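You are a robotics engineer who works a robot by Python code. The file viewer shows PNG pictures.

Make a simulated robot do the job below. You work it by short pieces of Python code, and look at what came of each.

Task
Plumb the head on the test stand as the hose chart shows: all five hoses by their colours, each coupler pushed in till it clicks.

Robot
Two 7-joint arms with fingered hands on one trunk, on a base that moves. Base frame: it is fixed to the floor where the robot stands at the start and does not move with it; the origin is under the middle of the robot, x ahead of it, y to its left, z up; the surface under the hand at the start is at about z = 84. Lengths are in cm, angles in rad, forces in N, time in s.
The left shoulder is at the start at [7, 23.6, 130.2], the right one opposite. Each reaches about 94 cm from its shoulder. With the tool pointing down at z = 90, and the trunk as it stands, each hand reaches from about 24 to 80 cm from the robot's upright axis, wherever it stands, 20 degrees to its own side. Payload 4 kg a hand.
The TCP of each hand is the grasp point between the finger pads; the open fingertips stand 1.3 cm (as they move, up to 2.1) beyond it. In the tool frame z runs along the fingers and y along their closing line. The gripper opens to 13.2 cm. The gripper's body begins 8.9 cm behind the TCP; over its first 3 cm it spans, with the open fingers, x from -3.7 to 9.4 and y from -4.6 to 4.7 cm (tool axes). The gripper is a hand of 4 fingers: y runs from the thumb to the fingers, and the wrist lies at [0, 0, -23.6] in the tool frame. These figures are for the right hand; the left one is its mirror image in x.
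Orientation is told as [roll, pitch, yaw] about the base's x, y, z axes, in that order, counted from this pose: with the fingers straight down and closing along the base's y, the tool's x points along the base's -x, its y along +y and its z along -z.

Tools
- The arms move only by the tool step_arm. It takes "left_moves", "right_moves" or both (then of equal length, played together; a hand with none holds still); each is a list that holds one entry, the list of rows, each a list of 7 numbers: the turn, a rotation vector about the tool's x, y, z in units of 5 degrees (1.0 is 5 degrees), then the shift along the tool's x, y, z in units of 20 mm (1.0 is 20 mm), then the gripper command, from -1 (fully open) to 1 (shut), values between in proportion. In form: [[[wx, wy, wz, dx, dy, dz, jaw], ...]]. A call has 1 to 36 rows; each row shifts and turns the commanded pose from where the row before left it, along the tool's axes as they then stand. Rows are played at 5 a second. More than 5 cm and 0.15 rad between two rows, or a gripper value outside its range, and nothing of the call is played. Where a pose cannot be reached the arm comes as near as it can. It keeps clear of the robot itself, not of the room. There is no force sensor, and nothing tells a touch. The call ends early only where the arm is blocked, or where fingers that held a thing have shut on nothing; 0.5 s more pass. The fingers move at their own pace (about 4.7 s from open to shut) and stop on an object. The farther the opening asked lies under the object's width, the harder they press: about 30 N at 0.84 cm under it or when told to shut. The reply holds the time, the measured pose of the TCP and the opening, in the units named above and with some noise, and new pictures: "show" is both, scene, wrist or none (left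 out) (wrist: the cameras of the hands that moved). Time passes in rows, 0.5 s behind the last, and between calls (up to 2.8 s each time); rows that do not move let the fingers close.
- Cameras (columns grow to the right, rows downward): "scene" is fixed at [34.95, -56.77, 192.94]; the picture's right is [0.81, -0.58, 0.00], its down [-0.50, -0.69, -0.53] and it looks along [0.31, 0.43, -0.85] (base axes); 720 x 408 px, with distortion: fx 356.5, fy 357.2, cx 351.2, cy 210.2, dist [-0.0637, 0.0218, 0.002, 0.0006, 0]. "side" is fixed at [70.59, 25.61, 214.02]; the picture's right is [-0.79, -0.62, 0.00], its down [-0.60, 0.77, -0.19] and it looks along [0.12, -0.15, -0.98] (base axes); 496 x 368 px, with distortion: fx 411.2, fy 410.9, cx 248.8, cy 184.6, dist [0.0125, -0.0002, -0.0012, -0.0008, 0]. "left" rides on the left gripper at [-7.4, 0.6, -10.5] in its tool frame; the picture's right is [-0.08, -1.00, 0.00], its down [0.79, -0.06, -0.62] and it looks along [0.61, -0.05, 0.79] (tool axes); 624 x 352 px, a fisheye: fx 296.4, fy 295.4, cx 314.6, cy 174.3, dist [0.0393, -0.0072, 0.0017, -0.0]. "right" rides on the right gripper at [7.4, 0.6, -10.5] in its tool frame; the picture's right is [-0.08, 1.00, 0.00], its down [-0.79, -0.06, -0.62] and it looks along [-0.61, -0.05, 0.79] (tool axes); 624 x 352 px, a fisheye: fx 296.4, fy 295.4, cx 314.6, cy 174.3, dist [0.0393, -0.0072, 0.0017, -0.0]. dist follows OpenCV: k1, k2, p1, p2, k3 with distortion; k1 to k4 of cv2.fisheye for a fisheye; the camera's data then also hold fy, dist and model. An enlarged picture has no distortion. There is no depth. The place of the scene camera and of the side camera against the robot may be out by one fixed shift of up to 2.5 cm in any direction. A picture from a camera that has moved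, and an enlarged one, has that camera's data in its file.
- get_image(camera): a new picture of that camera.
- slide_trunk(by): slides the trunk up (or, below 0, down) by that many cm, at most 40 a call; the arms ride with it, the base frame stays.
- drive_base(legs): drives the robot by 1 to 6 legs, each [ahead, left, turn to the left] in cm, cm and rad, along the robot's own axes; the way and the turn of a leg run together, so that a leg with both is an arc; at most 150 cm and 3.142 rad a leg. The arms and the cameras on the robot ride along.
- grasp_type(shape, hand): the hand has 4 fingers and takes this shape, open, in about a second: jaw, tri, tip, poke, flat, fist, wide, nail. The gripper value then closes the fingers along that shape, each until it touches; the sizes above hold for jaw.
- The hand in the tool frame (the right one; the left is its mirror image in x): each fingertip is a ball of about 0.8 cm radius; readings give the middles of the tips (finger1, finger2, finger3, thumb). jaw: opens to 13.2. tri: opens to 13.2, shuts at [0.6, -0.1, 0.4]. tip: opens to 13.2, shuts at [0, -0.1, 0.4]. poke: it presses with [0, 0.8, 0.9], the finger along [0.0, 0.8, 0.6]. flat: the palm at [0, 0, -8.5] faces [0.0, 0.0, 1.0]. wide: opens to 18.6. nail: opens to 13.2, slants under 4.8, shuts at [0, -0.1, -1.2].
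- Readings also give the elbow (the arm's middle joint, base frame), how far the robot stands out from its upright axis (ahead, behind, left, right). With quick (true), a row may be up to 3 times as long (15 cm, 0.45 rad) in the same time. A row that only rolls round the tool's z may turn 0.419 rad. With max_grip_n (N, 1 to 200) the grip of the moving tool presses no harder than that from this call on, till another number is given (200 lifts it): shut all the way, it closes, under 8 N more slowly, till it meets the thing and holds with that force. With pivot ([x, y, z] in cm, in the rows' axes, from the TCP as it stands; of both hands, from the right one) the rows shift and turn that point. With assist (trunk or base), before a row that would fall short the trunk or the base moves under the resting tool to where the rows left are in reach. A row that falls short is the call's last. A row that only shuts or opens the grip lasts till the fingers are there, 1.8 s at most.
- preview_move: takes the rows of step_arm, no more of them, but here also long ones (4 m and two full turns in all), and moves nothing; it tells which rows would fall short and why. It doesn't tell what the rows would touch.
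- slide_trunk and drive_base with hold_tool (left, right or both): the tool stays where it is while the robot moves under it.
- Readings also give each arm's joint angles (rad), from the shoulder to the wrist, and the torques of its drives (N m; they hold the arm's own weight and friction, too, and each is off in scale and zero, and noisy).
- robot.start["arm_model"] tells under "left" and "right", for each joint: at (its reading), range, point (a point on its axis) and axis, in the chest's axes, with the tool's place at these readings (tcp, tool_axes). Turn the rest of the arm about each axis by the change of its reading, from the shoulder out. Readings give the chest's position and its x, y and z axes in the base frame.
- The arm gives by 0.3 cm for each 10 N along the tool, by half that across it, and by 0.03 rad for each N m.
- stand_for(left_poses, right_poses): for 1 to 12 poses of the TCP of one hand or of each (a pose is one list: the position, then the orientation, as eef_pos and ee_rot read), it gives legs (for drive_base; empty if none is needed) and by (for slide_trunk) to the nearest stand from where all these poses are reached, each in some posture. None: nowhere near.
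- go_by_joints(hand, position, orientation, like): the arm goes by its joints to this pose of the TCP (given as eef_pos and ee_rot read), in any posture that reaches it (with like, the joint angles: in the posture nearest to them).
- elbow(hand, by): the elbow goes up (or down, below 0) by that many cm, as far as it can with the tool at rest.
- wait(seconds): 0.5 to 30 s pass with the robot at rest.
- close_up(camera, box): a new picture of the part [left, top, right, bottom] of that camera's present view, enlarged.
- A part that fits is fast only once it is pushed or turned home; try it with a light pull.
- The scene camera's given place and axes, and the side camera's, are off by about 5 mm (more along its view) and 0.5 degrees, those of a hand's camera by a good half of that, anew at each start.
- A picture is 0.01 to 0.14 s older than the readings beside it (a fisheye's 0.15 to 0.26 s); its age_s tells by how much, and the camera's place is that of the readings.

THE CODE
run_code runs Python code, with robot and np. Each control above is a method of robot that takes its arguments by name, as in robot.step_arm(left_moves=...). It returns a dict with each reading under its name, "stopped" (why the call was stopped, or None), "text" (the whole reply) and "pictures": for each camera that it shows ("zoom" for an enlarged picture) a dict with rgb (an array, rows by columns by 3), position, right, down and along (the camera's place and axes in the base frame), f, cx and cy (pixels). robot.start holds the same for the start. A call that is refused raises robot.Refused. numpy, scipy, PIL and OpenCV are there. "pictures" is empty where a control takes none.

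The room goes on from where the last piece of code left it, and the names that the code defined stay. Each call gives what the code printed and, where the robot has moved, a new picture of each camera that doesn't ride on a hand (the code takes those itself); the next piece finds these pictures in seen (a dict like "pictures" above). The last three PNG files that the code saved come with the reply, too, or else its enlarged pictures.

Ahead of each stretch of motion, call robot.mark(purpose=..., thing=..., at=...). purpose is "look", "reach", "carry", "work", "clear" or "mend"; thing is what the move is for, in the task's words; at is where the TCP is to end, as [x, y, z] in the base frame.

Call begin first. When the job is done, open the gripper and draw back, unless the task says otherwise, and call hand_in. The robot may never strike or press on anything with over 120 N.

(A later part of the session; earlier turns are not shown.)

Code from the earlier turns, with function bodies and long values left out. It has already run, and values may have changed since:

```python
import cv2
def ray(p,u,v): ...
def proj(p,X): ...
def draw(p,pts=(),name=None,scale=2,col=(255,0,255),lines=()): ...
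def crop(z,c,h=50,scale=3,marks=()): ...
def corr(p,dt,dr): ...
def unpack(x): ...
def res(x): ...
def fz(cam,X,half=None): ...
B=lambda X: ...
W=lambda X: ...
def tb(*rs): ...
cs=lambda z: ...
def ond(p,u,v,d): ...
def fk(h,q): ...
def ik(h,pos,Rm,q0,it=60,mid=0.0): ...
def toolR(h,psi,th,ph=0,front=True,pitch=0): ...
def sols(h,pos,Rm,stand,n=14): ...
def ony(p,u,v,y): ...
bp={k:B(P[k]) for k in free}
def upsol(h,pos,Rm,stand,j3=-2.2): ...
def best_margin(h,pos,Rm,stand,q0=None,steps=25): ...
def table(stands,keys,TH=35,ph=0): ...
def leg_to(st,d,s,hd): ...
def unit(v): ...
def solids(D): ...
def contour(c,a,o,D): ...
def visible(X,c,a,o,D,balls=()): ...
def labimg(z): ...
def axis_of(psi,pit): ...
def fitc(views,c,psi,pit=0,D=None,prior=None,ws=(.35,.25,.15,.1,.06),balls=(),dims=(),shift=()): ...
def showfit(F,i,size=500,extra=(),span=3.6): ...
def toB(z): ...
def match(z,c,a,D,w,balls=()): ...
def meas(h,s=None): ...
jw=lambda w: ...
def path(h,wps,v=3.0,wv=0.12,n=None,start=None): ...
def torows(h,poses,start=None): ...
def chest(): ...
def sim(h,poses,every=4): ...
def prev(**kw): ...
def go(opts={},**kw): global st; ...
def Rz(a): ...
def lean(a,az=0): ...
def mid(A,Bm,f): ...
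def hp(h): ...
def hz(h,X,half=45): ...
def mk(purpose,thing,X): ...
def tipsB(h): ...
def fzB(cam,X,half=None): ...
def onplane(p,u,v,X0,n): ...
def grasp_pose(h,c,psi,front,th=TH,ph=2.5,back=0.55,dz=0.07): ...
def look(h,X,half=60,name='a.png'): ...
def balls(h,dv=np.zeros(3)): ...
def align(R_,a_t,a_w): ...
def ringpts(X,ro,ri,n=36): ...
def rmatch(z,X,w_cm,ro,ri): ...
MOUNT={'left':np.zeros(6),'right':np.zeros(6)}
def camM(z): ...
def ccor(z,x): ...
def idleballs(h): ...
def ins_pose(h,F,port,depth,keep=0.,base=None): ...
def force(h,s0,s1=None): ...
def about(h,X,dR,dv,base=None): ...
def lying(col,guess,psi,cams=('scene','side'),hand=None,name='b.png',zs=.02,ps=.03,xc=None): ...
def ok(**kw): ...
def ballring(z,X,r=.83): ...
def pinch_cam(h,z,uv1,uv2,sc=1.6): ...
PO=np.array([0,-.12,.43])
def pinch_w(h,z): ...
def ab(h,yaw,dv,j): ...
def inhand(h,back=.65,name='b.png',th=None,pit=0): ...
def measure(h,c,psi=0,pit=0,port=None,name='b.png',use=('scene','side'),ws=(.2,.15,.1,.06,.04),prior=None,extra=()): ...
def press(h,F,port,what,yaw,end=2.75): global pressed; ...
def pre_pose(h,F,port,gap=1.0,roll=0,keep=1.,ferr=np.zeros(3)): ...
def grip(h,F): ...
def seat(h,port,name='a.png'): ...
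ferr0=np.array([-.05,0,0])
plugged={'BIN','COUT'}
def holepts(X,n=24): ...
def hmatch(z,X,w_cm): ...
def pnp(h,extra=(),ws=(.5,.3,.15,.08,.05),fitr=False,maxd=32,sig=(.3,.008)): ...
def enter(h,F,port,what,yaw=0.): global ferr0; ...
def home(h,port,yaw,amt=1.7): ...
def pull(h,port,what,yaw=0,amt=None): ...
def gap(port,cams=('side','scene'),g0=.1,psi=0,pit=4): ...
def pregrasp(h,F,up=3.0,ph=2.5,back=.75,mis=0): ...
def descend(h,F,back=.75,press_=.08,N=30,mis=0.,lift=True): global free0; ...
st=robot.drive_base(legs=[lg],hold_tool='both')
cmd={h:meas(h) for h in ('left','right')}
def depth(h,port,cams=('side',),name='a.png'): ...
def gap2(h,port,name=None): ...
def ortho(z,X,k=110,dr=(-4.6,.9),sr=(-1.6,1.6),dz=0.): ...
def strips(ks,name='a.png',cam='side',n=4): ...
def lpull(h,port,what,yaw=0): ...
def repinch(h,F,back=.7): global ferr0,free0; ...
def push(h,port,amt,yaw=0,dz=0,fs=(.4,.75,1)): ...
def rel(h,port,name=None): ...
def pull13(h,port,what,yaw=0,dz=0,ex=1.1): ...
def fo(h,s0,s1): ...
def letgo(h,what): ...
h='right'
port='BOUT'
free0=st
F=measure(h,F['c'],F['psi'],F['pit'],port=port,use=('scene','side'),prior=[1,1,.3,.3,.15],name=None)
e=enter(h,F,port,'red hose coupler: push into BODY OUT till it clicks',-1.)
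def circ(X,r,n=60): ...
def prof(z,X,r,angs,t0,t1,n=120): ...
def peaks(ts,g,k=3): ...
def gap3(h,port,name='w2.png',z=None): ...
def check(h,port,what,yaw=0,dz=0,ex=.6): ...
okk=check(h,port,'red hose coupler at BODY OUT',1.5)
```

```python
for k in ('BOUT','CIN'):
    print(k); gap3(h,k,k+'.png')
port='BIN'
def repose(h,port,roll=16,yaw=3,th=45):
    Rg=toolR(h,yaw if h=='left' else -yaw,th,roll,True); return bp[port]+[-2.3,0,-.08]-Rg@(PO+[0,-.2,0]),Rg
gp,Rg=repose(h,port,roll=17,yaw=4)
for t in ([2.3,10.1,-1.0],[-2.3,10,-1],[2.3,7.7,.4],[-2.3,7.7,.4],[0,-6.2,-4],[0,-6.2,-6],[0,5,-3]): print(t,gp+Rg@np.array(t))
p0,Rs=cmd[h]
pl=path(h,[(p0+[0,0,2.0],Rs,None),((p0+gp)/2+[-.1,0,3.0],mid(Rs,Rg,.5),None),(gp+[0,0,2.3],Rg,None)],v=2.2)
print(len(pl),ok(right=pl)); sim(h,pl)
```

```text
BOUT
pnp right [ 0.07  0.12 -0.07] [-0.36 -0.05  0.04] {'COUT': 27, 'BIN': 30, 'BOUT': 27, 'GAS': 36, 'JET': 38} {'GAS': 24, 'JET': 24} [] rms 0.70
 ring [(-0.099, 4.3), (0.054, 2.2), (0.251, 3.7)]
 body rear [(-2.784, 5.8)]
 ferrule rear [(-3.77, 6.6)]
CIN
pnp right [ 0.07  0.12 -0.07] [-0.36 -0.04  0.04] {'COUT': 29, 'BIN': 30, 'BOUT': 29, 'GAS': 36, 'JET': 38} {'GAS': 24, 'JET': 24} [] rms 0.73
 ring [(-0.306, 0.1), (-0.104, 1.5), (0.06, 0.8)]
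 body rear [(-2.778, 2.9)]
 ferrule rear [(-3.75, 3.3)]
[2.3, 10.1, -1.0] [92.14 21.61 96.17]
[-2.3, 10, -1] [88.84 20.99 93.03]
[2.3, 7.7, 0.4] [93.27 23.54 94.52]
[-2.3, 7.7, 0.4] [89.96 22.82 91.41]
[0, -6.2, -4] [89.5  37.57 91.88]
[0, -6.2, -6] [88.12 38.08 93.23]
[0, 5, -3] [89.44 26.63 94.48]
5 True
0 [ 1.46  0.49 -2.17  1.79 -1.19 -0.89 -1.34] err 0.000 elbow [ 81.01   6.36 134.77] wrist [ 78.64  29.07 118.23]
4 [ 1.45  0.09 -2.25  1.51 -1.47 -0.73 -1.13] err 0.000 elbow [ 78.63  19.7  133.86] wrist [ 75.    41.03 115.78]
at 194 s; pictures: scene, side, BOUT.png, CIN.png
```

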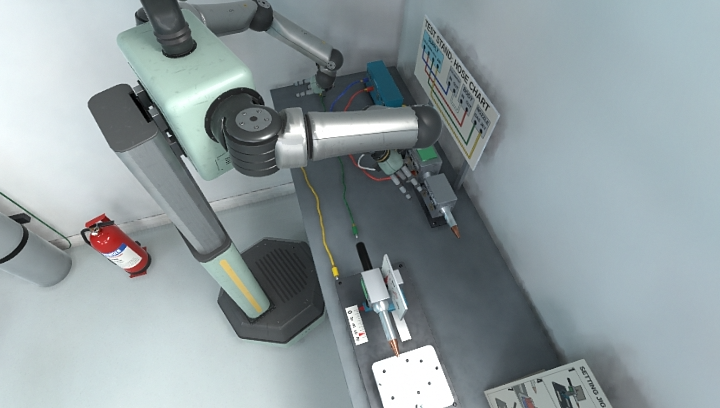

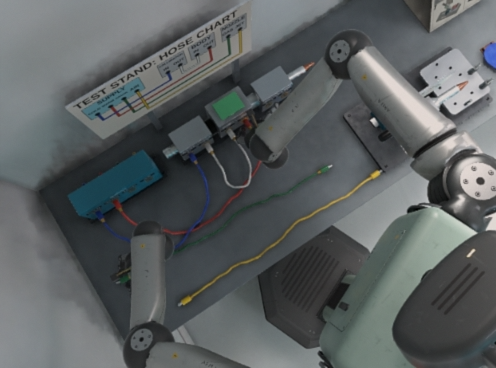

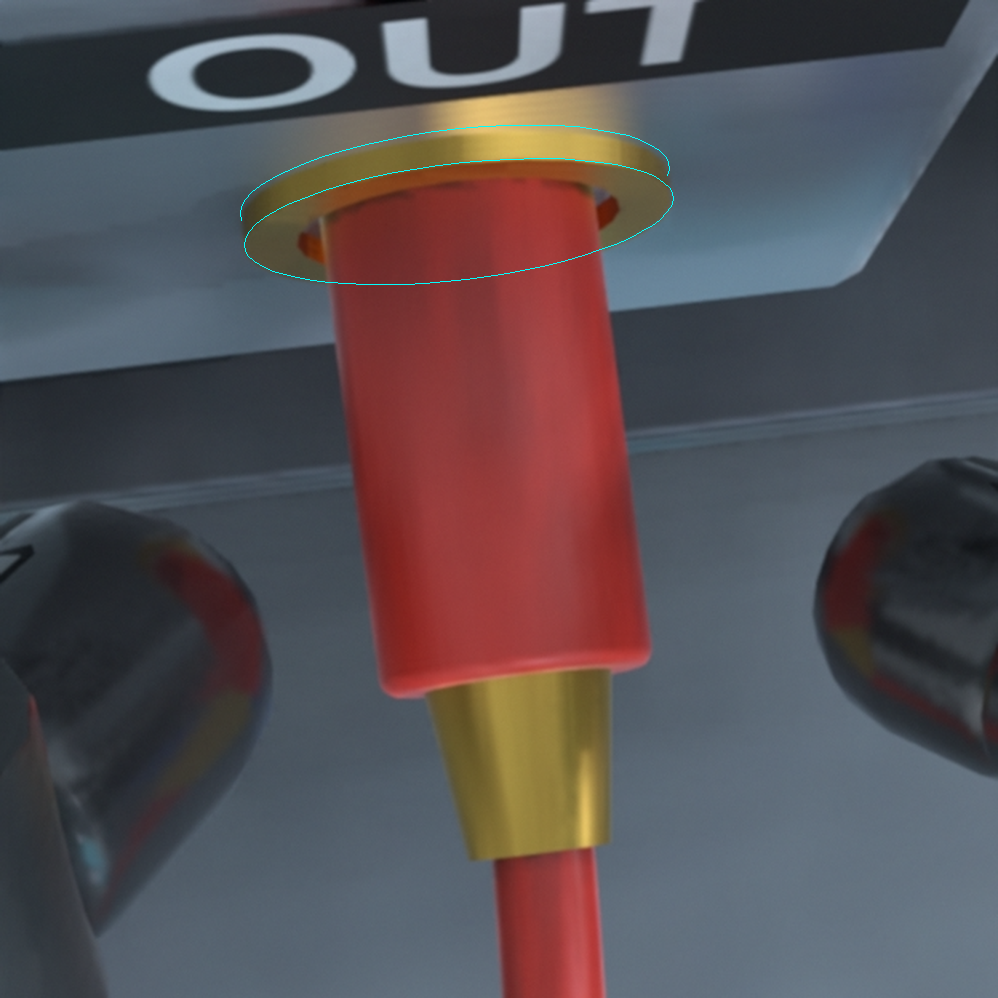

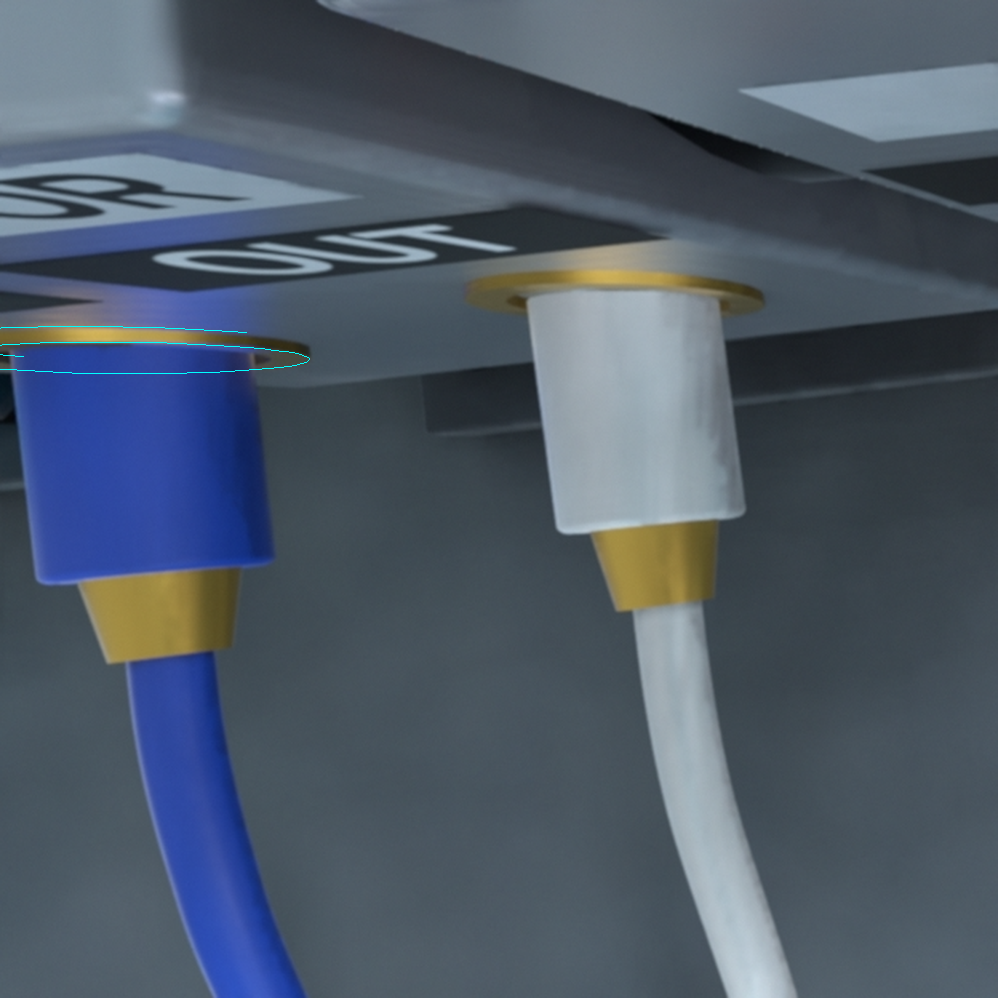

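```python
gp,Rg=repose(h,port,roll=15,yaw=4)
pl=path(h,[(p0+[0,0,2.0],Rs,None),((p0+gp)/2+[-.1,0,3.0],mid(Rs,Rg,.5),None),(gp+[0,0,2.3],Rg,None)],v=2.2)
assert ok(right=pl)
mk('reach','white hose coupler at BODY IN',gp); go(right=pl); TH=45
gap3(h,port,None)
Fr=measure(h,bp[port]-[1.5,0,.05],0,.07,port,use=(),prior=[1,1,.05,.2,.03]); print(tipsB(h))
```

```text
right t 195.6 rows 5 at [91.65 30.55 93.32] err [-0.2  -0.07  0.04] [-0.28 -0.06 -0.34] w 2.85 tips [[2.32, 10.22, -1.12], [0.04, 2.25, 0.49], [-2.34, 10.09, -1.0], [0.0, -2.38, 0.26]]
   q [1.478, 0.094, -2.279, 1.557, -1.443, -0.714, -1.075] tq [21.24, 0.11, 5.01, -0.87, -1.13, -0.51, -0.1] elbow [ 78.39  19.89 134.64] chest z 139.9
["right joints allow a turn about the tool's z of: [4.014, -1.92]"]
pnp right [ 0.11  0.1  -0.  ] [-0.31 -0.01 -0.05] {'CIN': 33, 'COUT': 30, 'BIN': 35, 'BOUT': 25, 'GAS': 39, 'JET': 9} {'GAS': 24, 'JET': 0} [] rms 0.65
 ring [(-0.208, 2.7), (0.049, 3.1), (0.273, 3.0)]
 body rear [(-2.923, 7.0)]
 ferrule rear [(-3.871, 5.3)]
pnp right [ 0.11  0.1  -0.  ] [-0.31 -0.01 -0.05] {'CIN': 34, 'COUT': 30, 'BIN': 35, 'BOUT': 26, 'GAS': 42, 'JET': 10} {'GAS': 24, 'JET': 0} [] rms 0.64
fit [93.03 30.82 90.72] [1.28 5.05] rms 0.56 [61] tip [1.35 0.06 0.29]
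[[91.79 21.29 98.36]
 [91.85 28.27 93.61]
 [88.53 20.77 95.06]
 [92.   32.77 92.52]]
at 196 s; pictures: scene, side, b.png
```

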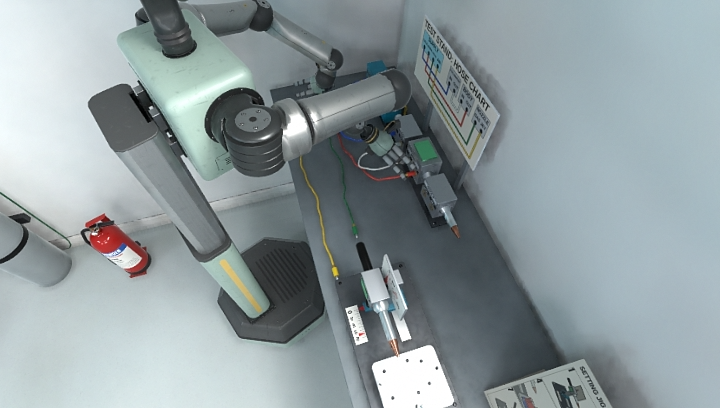

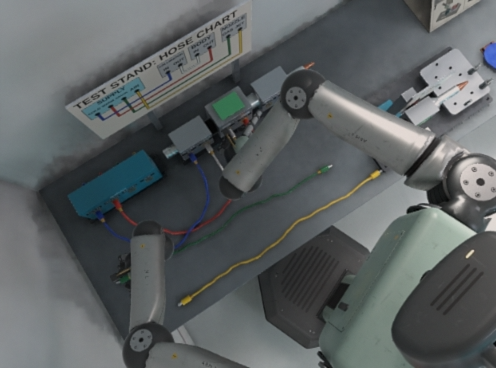

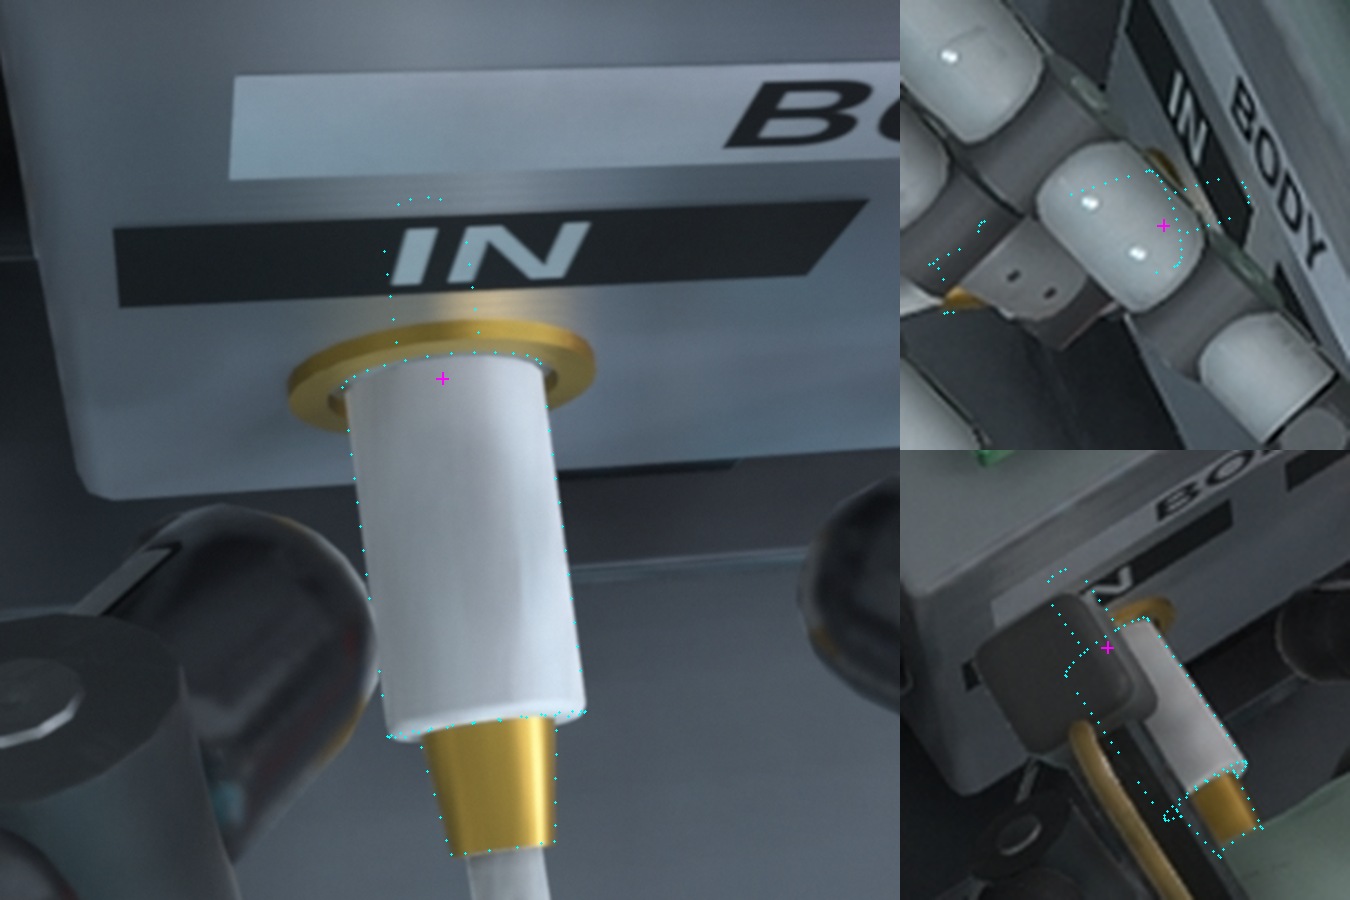

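```python
Fr=measure(h,bp[port]-[1.5,0,.1],0,.06,port,use=(),prior=[1,1,.008,.2,.01],name=None)
repinch(h,Fr)
F=measure(h,bp[port]-[1.45,0,.05],0,.03,port,use=(),prior=[1,1,.05,.2,.03]); grip(h,F); print(tipsB(h))
```

```text
pnp right [ 0.11  0.1  -0.  ] [-0.31 -0.01 -0.05] {'CIN': 34, 'COUT': 31, 'BIN': 36, 'BOUT': 26, 'GAS': 40, 'JET': 9} {'GAS': 24, 'JET': 0} [] rms 0.64
fit [93.03 30.79 90.58] [1.06 3.54] rms 0.57 [62] tip [1.35 0.02 0.08]
correct [ 0.3   0.1  -2.42]
right t 198.3 rows 5 at [92.   30.73 90.79] err [-0.15  0.01 -0.07] [-0.15 -0.04 -0.22] w 1.2 tips [[2.26, 8.74, -0.11], [-0.03, 0.95, 0.47], [-2.32, 8.73, -0.09], [0.03, -1.64, 0.32]]
   q [1.429, 0.08, -2.302, 1.482, -1.382, -0.735, -1.124] tq [20.31, -0.96, 5.12, -1.15, -1.08, -0.36, -0.12] elbow [ 78.24  20.05 133.08] chest z 139.9
["right joints allow a turn about the tool's z of: [4.189, -1.92]"]
F [-0.64  0.15 -0.39]
pnp right [0.14 0.07 0.02] [-0.3  -0.05 -0.  ] {'CIN': 35, 'COUT': 28, 'BIN': 31, 'BOUT': 27, 'GAS': 0, 'JET': 50} {'GAS': 3, 'JET': 18} [] rms 0.66
fit [93.03 30.8  90.72] [1.64 4.04] rms 0.69 [47] tip [1.35 0.05 0.24]
pinch back 0.66 up -0.16
[[92.92 22.64 94.69]
 [92.23 29.7  90.7 ]
 [89.65 22.04 91.55]
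 [92.36 32.24 90.16]]
at 198 s; pictures: scene, side, b.png
```

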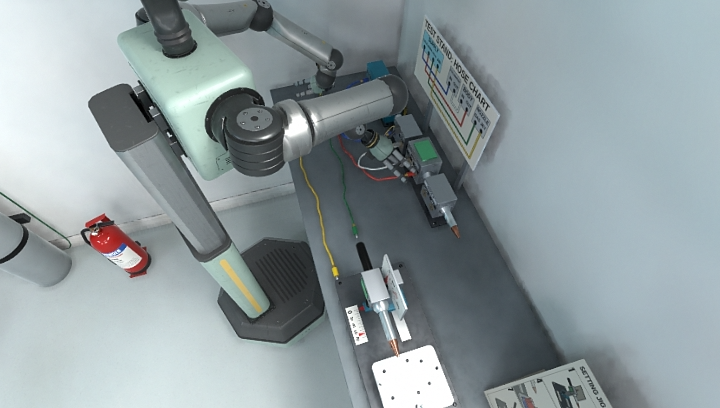

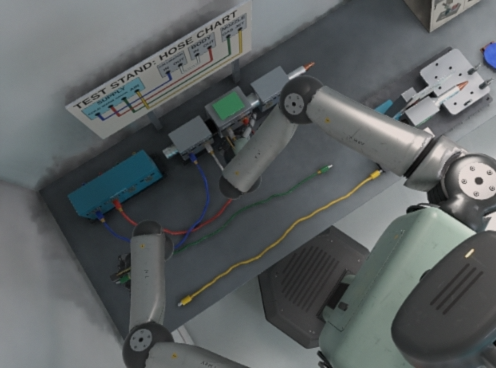

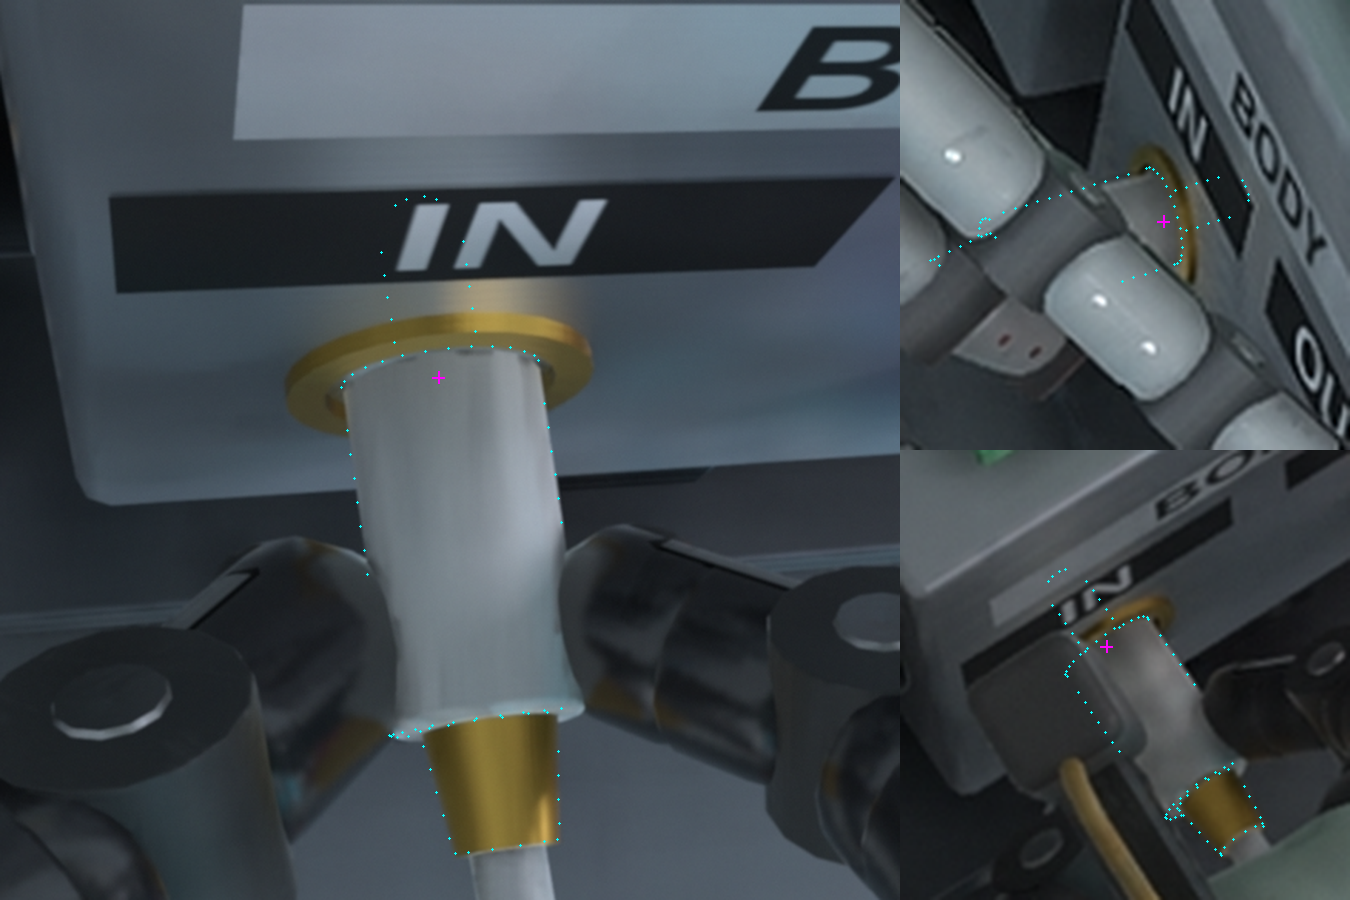

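```python
mk('work','white hose coupler: push into BODY IN till it clicks',cmd[h][0]+[.3,0,0])
push(h,port,1.75,-.5,.15,fs=(.3,.6,.85,1)); gap3(h,port); print(tipsB(h))
```

```text
right t 199.6 rows 4 at [92.42 30.79 90.84] err [-1.48  0.05 -0.17] [-0.09  1.03  0.17] w 1.22 tips [[2.24, 7.88, 0.36], [-0.03, 0.96, 0.4], [-2.28, 7.85, 0.25], [-0.05, -1.62, 0.23]]
   q [1.435, 0.089, -2.297, 1.461, -1.344, -0.71, -1.18] tq [34.33, 4.8, 2.75, -14.92, -2.17, -4.99, -0.08] elbow [ 78.45  19.77 133.36] chest z 139.85
["right joints allow a turn about the tool's z of: [4.363, -1.92]"]
F [31.74  1.95 -3.48]
pnp right [0.18 0.02 0.12] [-0.29  0.    0.02] {'CIN': 33, 'COUT': 26, 'BIN': 30, 'BOUT': 21, 'GAS': 22, 'JET': 52} {'GAS': 12, 'JET': 14} [] rms 0.61
 ring [(-0.208, 2.3), (0.049, 2.9), (0.273, 3.4)]
 body rear [(-2.778, 6.0)]
 ferrule rear [(-3.75, 6.2)]
[[93.76 23.41 94.15]
 [92.6  29.77 90.79]
 [90.39 22.88 91.19]
 [92.65 32.29 90.22]]
at 200 s; pictures: scene, side, w2.png
```

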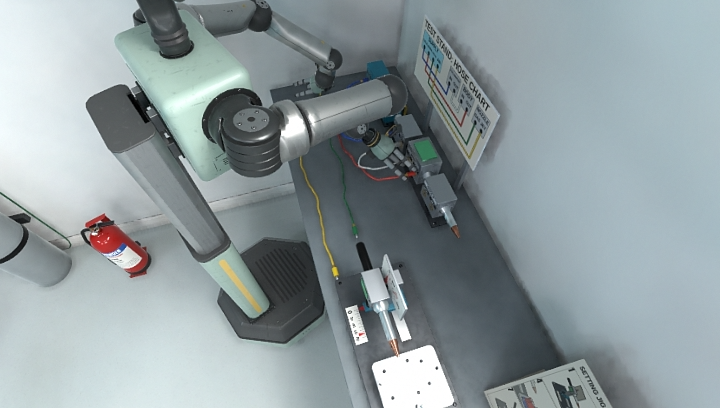

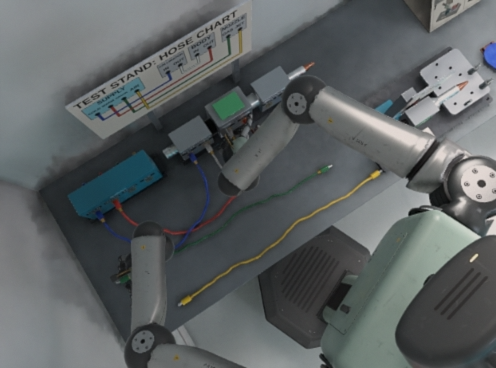

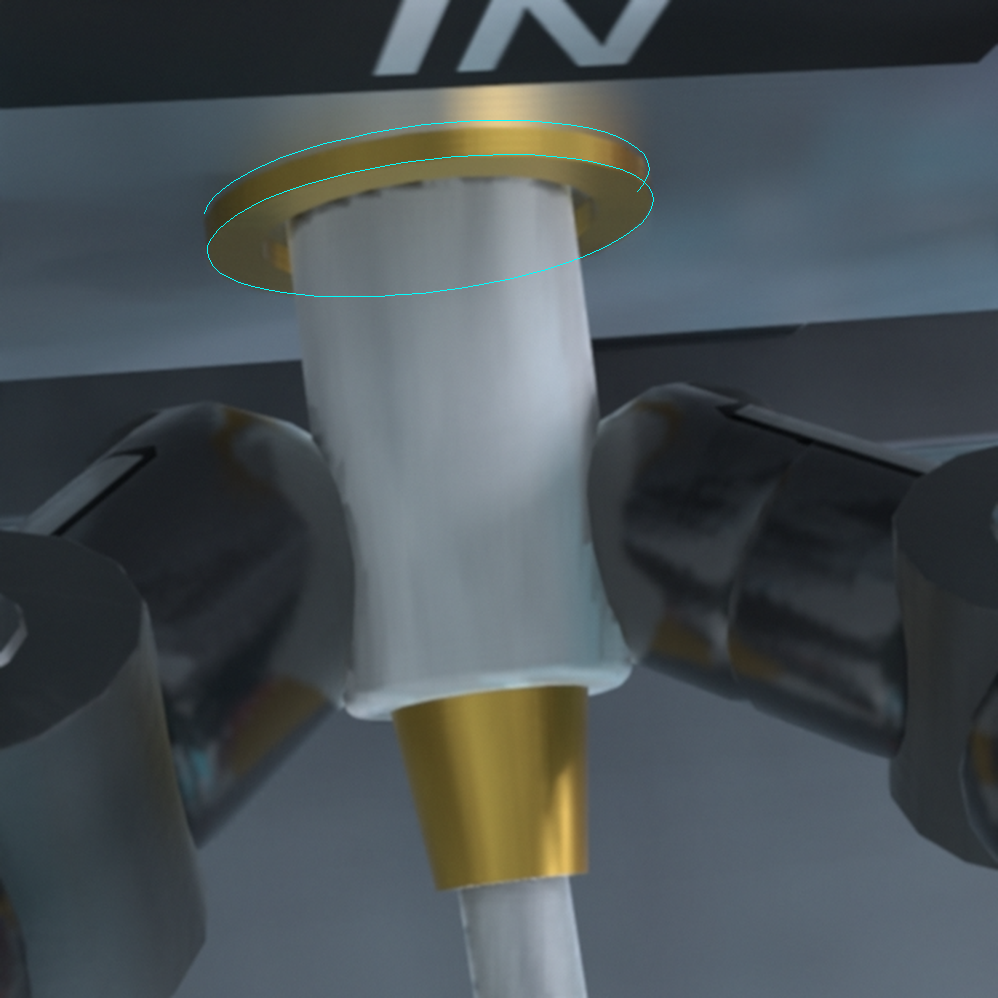

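```python
okk=check(h,port,'white hose coupler at BODY IN',.5,-.1,ex=.5); print(okk)
if okk: letgo(h,'white hose')
zr=hp(h); draw(zr,[],'w1.png')
```

```text
right t 200.7 rows 3 at [92.23 30.73 90.71] err [ 0.11 -0.01 -0.2 ] [-0.01  0.11 -0.01] w 1.21 tips [[2.24, 7.88, 0.36], [0.03, 1.03, 0.54], [-2.27, 7.7, 0.26], [0.06, -1.63, 0.27]]
   q [1.431, 0.084, -2.299, 1.485, -1.381, -0.738, -1.127] tq [20.93, -0.66, 4.69, -0.22, -1.47, -0.19, -0.02] elbow [ 78.25  20.31 132.82] chest z 139.92
["right joints allow a turn about the tool's z of: [4.189, -1.92]"]
F [-2.7  -1.08  2.07] moved [-0.19 -0.06 -0.13] lag [ 0.31  0.06 -0.24]
pnp right [ 0.08 -0.02 -0.  ] [-0.36 -0.    0.45] {'CIN': 35, 'COUT': 28, 'BIN': 29, 'BOUT': 28, 'GAS': 22, 'JET': 45} {'GAS': 12, 'JET': 15} [] rms 0.62
 ring [(-0.219, 2.5), (-0.099, 1.7), (0.049, 3.1)]
 body rear [(-2.784, 6.1)]
 ferrule rear [(-3.75, 6.4)]
True
right t 202.3 rows 1 at [91.93 30.91 90.82] err [-0.2   0.17 -0.09] [-0.01  0.11  0.05] w 2.87 tips [[2.24, 10.01, -1.03], [0.05, 2.23, 0.59], [-2.3, 10.07, -0.96], [-0.02, -2.58, 0.44]]
   q [1.431, 0.084, -2.299, 1.491, -1.382, -0.738, -1.126] tq [21.21, -0.69, 4.84, -1.69, -1.12, -0.51, -0.05] elbow [ 78.11  19.91 133.22] chest z 139.89
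["right joints allow a turn about the tool's z of: [4.189, -1.92]"]
at 202 s; pictures: scene, side, w2.png, w1.png
```

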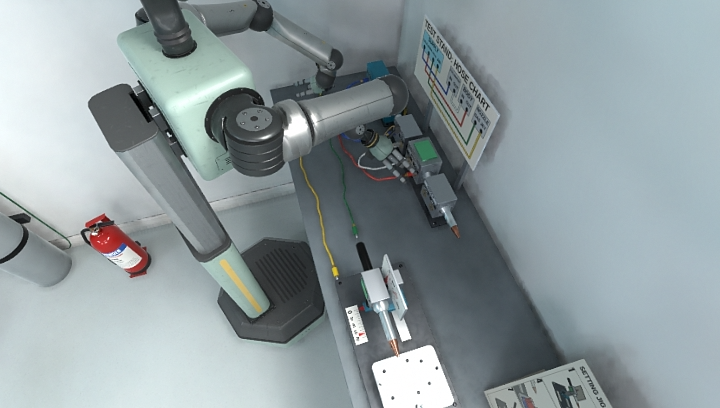

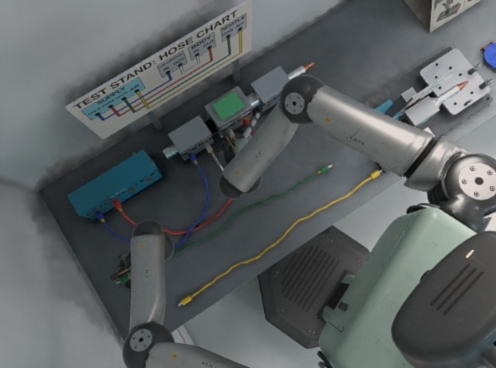

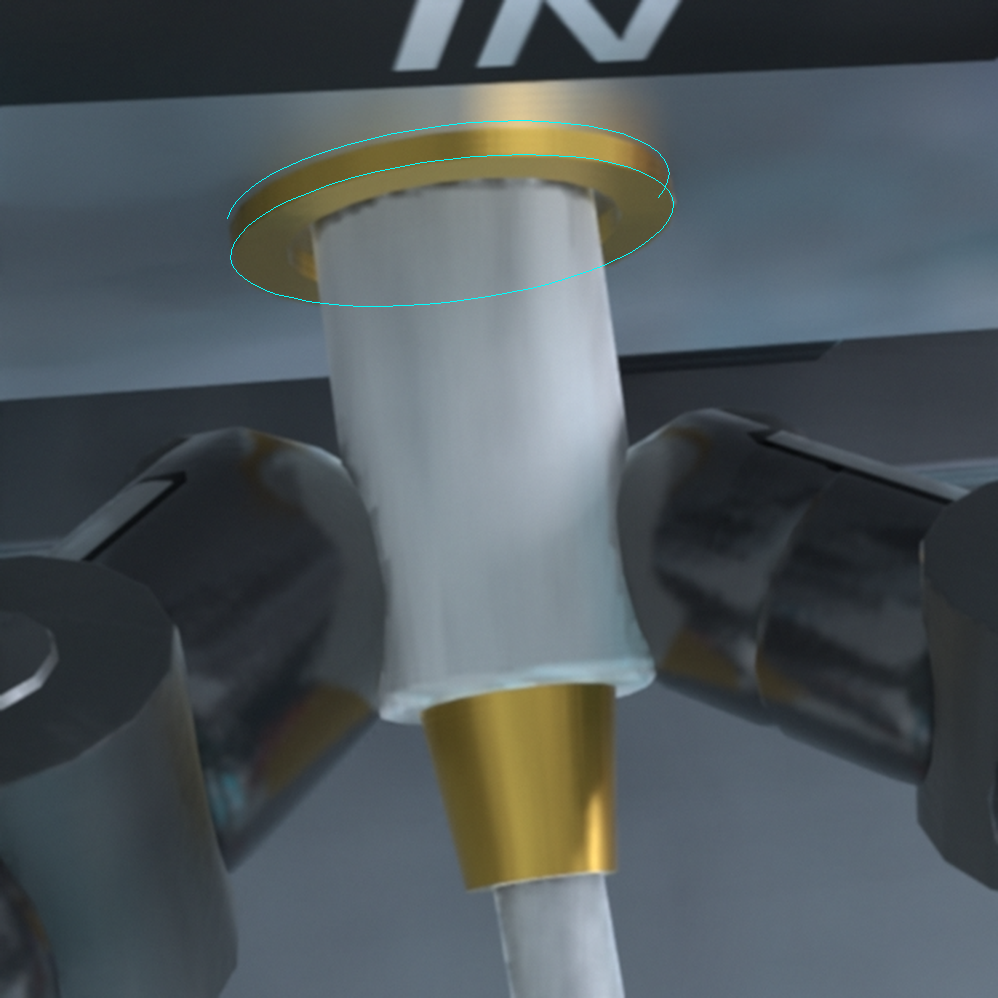

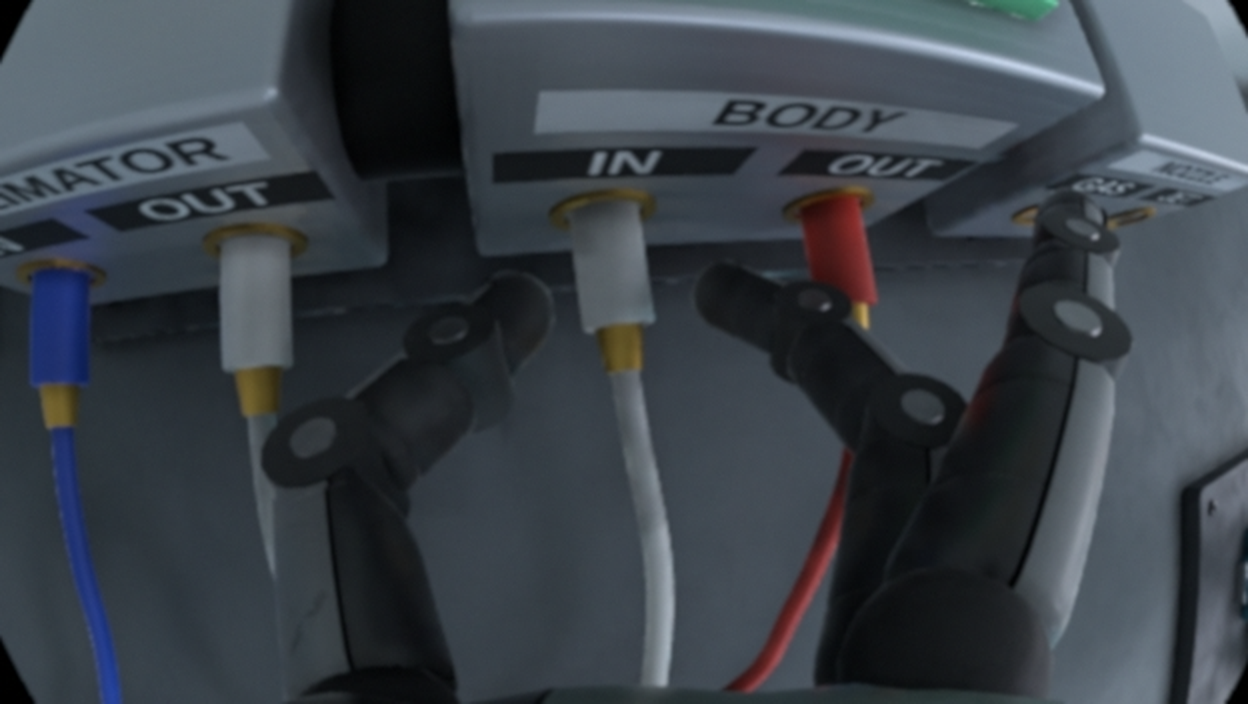

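```python
p,R_=meas(h); zc=ccor(zr,MOUNT[h])
def onx(u,v,x):
    o,d=ray(zc,u/2,v/2); o=R_.T@(o-p); d=R_.T@d; return o+d*(x-o[0])/d[0]
for nm,uv,x in (('th distal',(450,330),1.0),('th mid',(312,437),1.15),('th mid edge',(263,452),1.15),('th dist edge',(404,342),1.0),('f2 dist',(814,299),.85),('f2 mid',(922,406),1.0)): print(nm,onx(*uv,x))
def handballs(h,open_):
    o=[]
    th=[np.array(a) for a in (([0,-2.55,.42],[0,-3.65,-1.45],[0,-5.15,-4.1],[0,-3.5,-9]) if open_ else ([0,-1.6,.3],[0,-2.8,-1.5],[0,-4.5,-4.0],[0,-3.5,-9]))]
    for a,b,r0,r1 in zip(th[:-1],th[1:],(.9,1.2,1.4),(1.2,1.4,1.3)):
        o+=[(a+f*(b-a),r0+f*(r1-r0),'thumb') for f in np.linspace(0,1,5)]
    for x in (2.3,-2.3):
        t=np.array([x,10.1,-1.] if open_ else [x,7.7,.4]); b=np.array([x,2.6,-9.5]); k=(b+t)/2+[0,.9,-.2]
        o+=[(t+f*(k-t),.85+.3*f,'idle') for f in np.linspace(0,1,6)]
    return o
def clearance(h,p,R_,nb):
    out={}
    for op in (True,False):
        for c,r,nm in handballs(h,op):
            X=p+R_@c
            for k in nb:
                for t in np.arange(0,10,.3):
                    Y=bp[k]+[-t,0,-.06*t-.02*max(t-3.8,0)**2]; rr=.8 if t<2.5 else .5 if t<3.8 else .33
                    out[nm]=min(out.get(nm,9),round(float(np.linalg.norm(X-Y)-r-rr),2))
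            out['face']=min(out.get('face',9),round(float(94.52-X[0]-r),2))
    return out
for th in (45,40,36):
    for roll in (15,19,23):
        for yaw in (4,6):
            gp,Rg=repose(h,'COUT',roll,yaw,th); print(th,roll,yaw,clearance(h,gp+[.5,0,-.1],Rg,('BIN','CIN')))
```

```text
th distal [ 1.   -3.18 -1.51]
th mid [ 1.15 -4.94 -4.48]
th mid edge [ 1.15 -5.81 -4.83]
th dist edge [ 1.   -4.08 -1.8 ]
f2 dist [ 0.85  4.02 -1.02]
f2 mid [ 1.    4.98 -4.36]
45 15 4 {'thumb': -0.18, 'face': -0.1, 'idle': -0.66}
45 15 6 {'thumb': -0.23, 'face': 0.16, 'idle': -0.56}
45 19 4 {'thumb': -0.45, 'face': -0.12, 'idle': -0.15}
45 19 6 {'thumb': -0.55, 'face': 0.13, 'idle': -0.02}
45 23 4 {'thumb': -0.77, 'face': -0.14, 'idle': 0.4}
45 23 6 {'thumb': -0.88, 'face': 0.1, 'idle': 0.49}
40 15 4 {'thumb': -0.08, 'face': -0.23, 'idle': -0.46}
40 15 6 {'thumb': -0.2, 'face': 0.03, 'idle': -0.38}
40 19 4 {'thumb': -0.36, 'face': -0.25, 'idle': 0.04}
40 19 6 {'thumb': -0.45, 'face': 0.0, 'idle': 0.17}
40 23 4 {'thumb': -0.72, 'face': -0.27, 'idle': 0.57}
40 23 6 {'thumb': -0.78, 'face': -0.03, 'idle': 0.68}
36 15 4 {'thumb': -0.09, 'face': -0.33, 'idle': -0.3}
36 15 6 {'thumb': -0.2, 'face': -0.07, 'idle': -0.26}
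36 19 4 {'thumb': -0.36, 'face': -0.35, 'idle': 0.19}
36 19 6 {'thumb': -0.48, 'face': -0.09, 'idle': 0.31}
36 23 4 {'thumb': -0.63, 'face': -0.37, 'idle': 0.72}
36 23 6 {'thumb': -0.73, 'face': -0.12, 'idle': 0.83}
at 202 s; pictures: none, as the robot has not moved
```

```python
def handballs(h,open_):
    o=[]
    th=[np.array(a) for a in (([0,-2.55,.42],[0,-3.2,-1.5],[0,-4.95,-4.5],[0,-3.5,-9]) if open_ else ([0,-1.6,.3],[0,-2.5,-1.5],[0,-4.4,-4.3],[0,-3.5,-9]))]
    for a,b,r0,r1 in zip(th[:-1],th[1:],(.9,1.2,1.35),(1.2,1.35,1.3)):
        o+=[(a+f*(b-a),r0+f*(r1-r0),'thumb') for f in np.linspace(0,1,5)]
    for x in (2.3,-2.3):
        t=np.array([x,10.1,-1.] if open_ else [x,7.7,.4]); b=np.array([x,2.6,-9.5]); k=(b+t)/2+[0,.9,-.2]
        o+=[(t+f*(k-t),.82+.3*f,'idle') for f in np.linspace(0,1,6)]
    return o
for th in (45,40,36):
    for roll in (17,19,21):
        gp,Rg=repose(h,'COUT',roll,6,th); print(th,roll,clearance(h,gp+[.5,0.1,-.1],Rg,('BIN','CIN')))
```

```text
45 17 {'thumb': -0.06, 'face': 0.18, 'idle': -0.22}
45 19 {'thumb': -0.19, 'face': 0.16, 'idle': 0.03}
45 21 {'thumb': -0.32, 'face': 0.15, 'idle': 0.28}
40 17 {'thumb': 0.03, 'face': 0.05, 'idle': -0.05}
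40 19 {'thumb': -0.09, 'face': 0.03, 'idle': 0.22}
40 21 {'thumb': -0.23, 'face': 0.02, 'idle': 0.47}
36 17 {'thumb': 0.02, 'face': -0.05, 'idle': 0.08}
36 19 {'thumb': -0.12, 'face': -0.06, 'idle': 0.36}
36 21 {'thumb': -0.25, 'face': -0.08, 'idle': 0.63}
at 202 s; pictures: none, as the robot has not moved
```

```python
port='COUT'; TH=40; gp,Rg=repose(h,port,18,6,40); p0,Rs=cmd[h]
pl=path(h,[(p0+[-.1,0,2.2],Rs,None),((p0+gp)/2+[-.2,0,3.4],mid(Rs,Rg,.5),None),(gp+[0,0,2.4],Rg,None)],v=2.4)
assert ok(right=pl); sim(h,pl)
mk('reach','white hose coupler at COLLIMATOR OUT',gp); go(right=pl)
gap3(h,port,None)
Fr=measure(h,bp[port]-[1.5,0,.1],0,.06,port,use=(),prior=[1,1,.008,.2,.01]); print(tipsB(h))
```

```text
0 [ 1.44  0.1  -2.27  1.5  -1.41 -0.74 -1.14] err 0.000 elbow [ 78.63  19.35 133.46] wrist [ 75.31  40.34 114.94]
4 [ 1.43 -0.06 -2.15  1.23 -1.46 -0.57 -1.29] err 0.000 elbow [ 76.14  24.6  133.27] wrist [ 76.19  48.24 117.9 ]
5 [ 1.41 -0.09 -2.14  1.16 -1.46 -0.56 -1.33] err 0.000 elbow [ 75.49  25.4  132.58] wrist [ 76.53  49.31 117.66]
right t 204.5 rows 6 at [91.83 38.56 93.41] err [-0.05 -0.17 -0.  ] [-0.24 -0.17 -0.14] w 2.77 tips [[2.24, 10.01, -1.03], [0.05, 2.23, 0.59], [-2.35, 10.19, -1.18], [-0.08, -2.37, 0.36]]
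   q [1.461, -0.127, -2.251, 1.199, -1.412, -0.461, -1.264] tq [22.45, -0.41, 4.36, -2.45, -1.07, -0.51, -0.14] elbow [ 75.    26.51 134.52] chest z 140.0
["right joints allow a turn about the tool's z of: [4.189, -1.745]"]
pnp right [0.06 0.23 0.04] [-0.38  0.03  0.02] {'CIN': 43, 'COUT': 33, 'BIN': 30, 'BOUT': 29} {} [] rms 0.76
 ring [(-0.317, 2.3), (-0.088, 3.1), (0.076, 3.9)]
 body rear [(-3.042, 6.6)]
 ferrule rear [(-4.012, 6.2)]
pnp right [0.06 0.23 0.04] [-0.38  0.03  0.02] {'CIN': 44, 'COUT': 32, 'BIN': 31, 'BOUT': 29} {} [] rms 0.76
fit [92.88 38.92 90.58] [0.04 3.24] rms 0.54 [56] tip [1.2  0.02 0.06]
[[91.92 29.69 98.66]
 [92.01 36.28 93.71]
 [88.23 29.03 96.01]
 [92.24 40.68 92.36]]
at 205 s; pictures: scene, side, b.png
```

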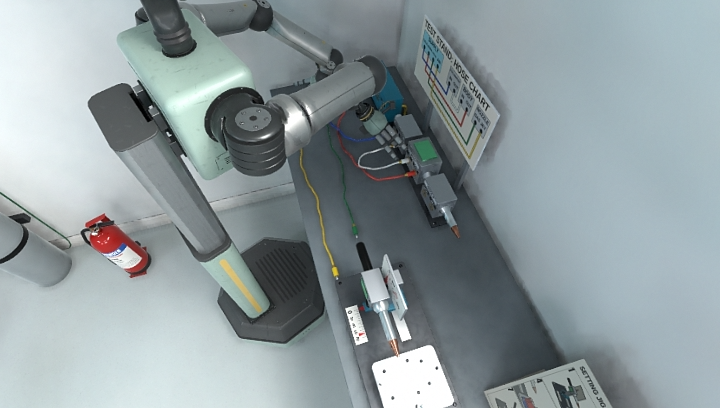

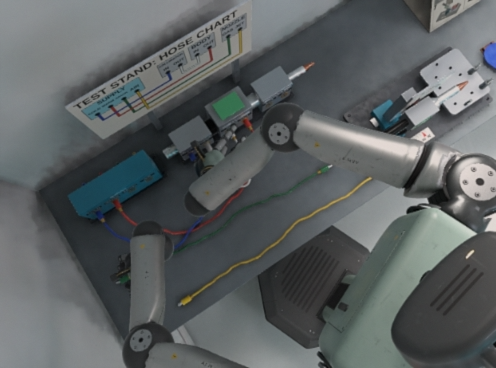

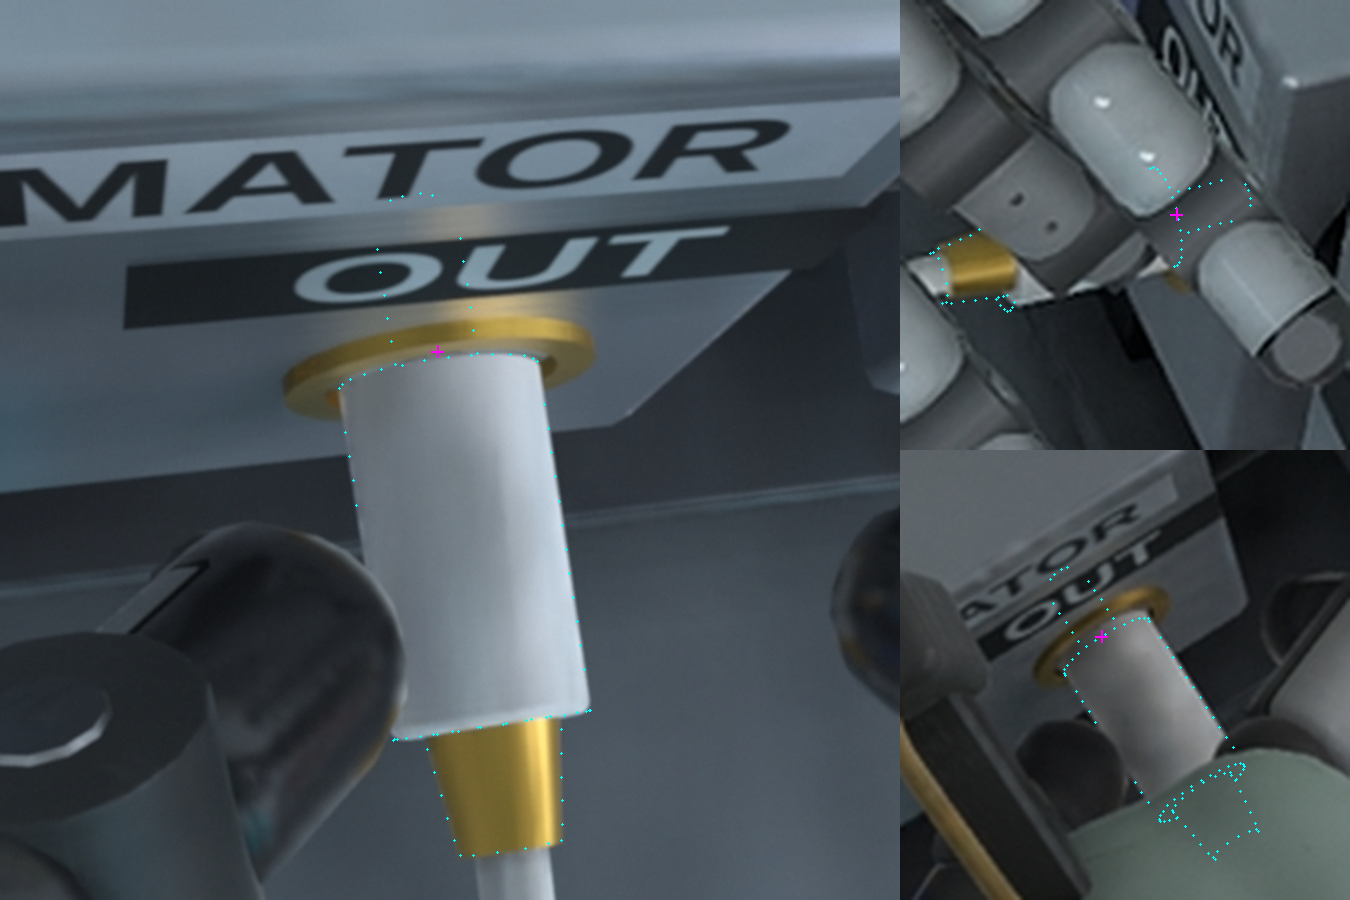

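```python
Fr['c']=Fr['c']+[.1,0,0]
repinch(h,Fr)
F=measure(h,bp[port]-[1.45,0,.05],0,.03,port,use=(),prior=[1,1,.02,.2,.03]); grip(h,F); print(tipsB(h)); gap3(h,port,None); draw(hp(h),[],'w1.png')
```

```text
correct [ 0.4   0.16 -2.49]
right t 207.3 rows 5 at [92.23 38.91 90.84] err [-0.05  0.02 -0.09] [-0.22 -0.34  0.09] w 1.15 tips [[2.22, 8.46, -0.02], [0.03, 0.88, 0.48], [-2.33, 8.9, -0.23], [-0.05, -1.67, 0.26]]
   q [1.405, -0.152, -2.283, 1.108, -1.36, -0.468, -1.307] tq [21.56, -1.36, 4.39, -2.16, -1.46, -0.15, -0.05] elbow [ 74.25  27.21 132.45] chest z 140.11
["right joints allow a turn about the tool's z of: [4.363, -1.745]"]
F [-2.49 -0.98  1.39]
pnp right [0.09 0.06 0.08] [-0.27  0.04 -0.01] {'CIN': 43, 'COUT': 29, 'BIN': 31, 'BOUT': 11} {} [] rms 0.96
fit [92.86 38.95 90.65] [-0.53  1.19] rms 0.46 [63] tip [1.18 0.01 0.02]
pinch back 0.51 up -0.10
[[93.11 31.19 94.86]
 [92.47 37.94 90.79]
 [89.39 30.29 92.35]
 [92.52 40.4  90.1 ]]
pnp right [0.09 0.06 0.08] [-0.27  0.04 -0.01] {'CIN': 43, 'COUT': 28, 'BIN': 30, 'BOUT': 10} {} [] rms 0.96
 ring [(-0.246, 2.7), (-0.093, 2.8), (0.082, 4.2)]
 body rear [(-3.036, 7.1)]
 ferrule rear [(-4.018, 7.0)]
at 207 s; pictures: scene, side, b.png, w1.png
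```

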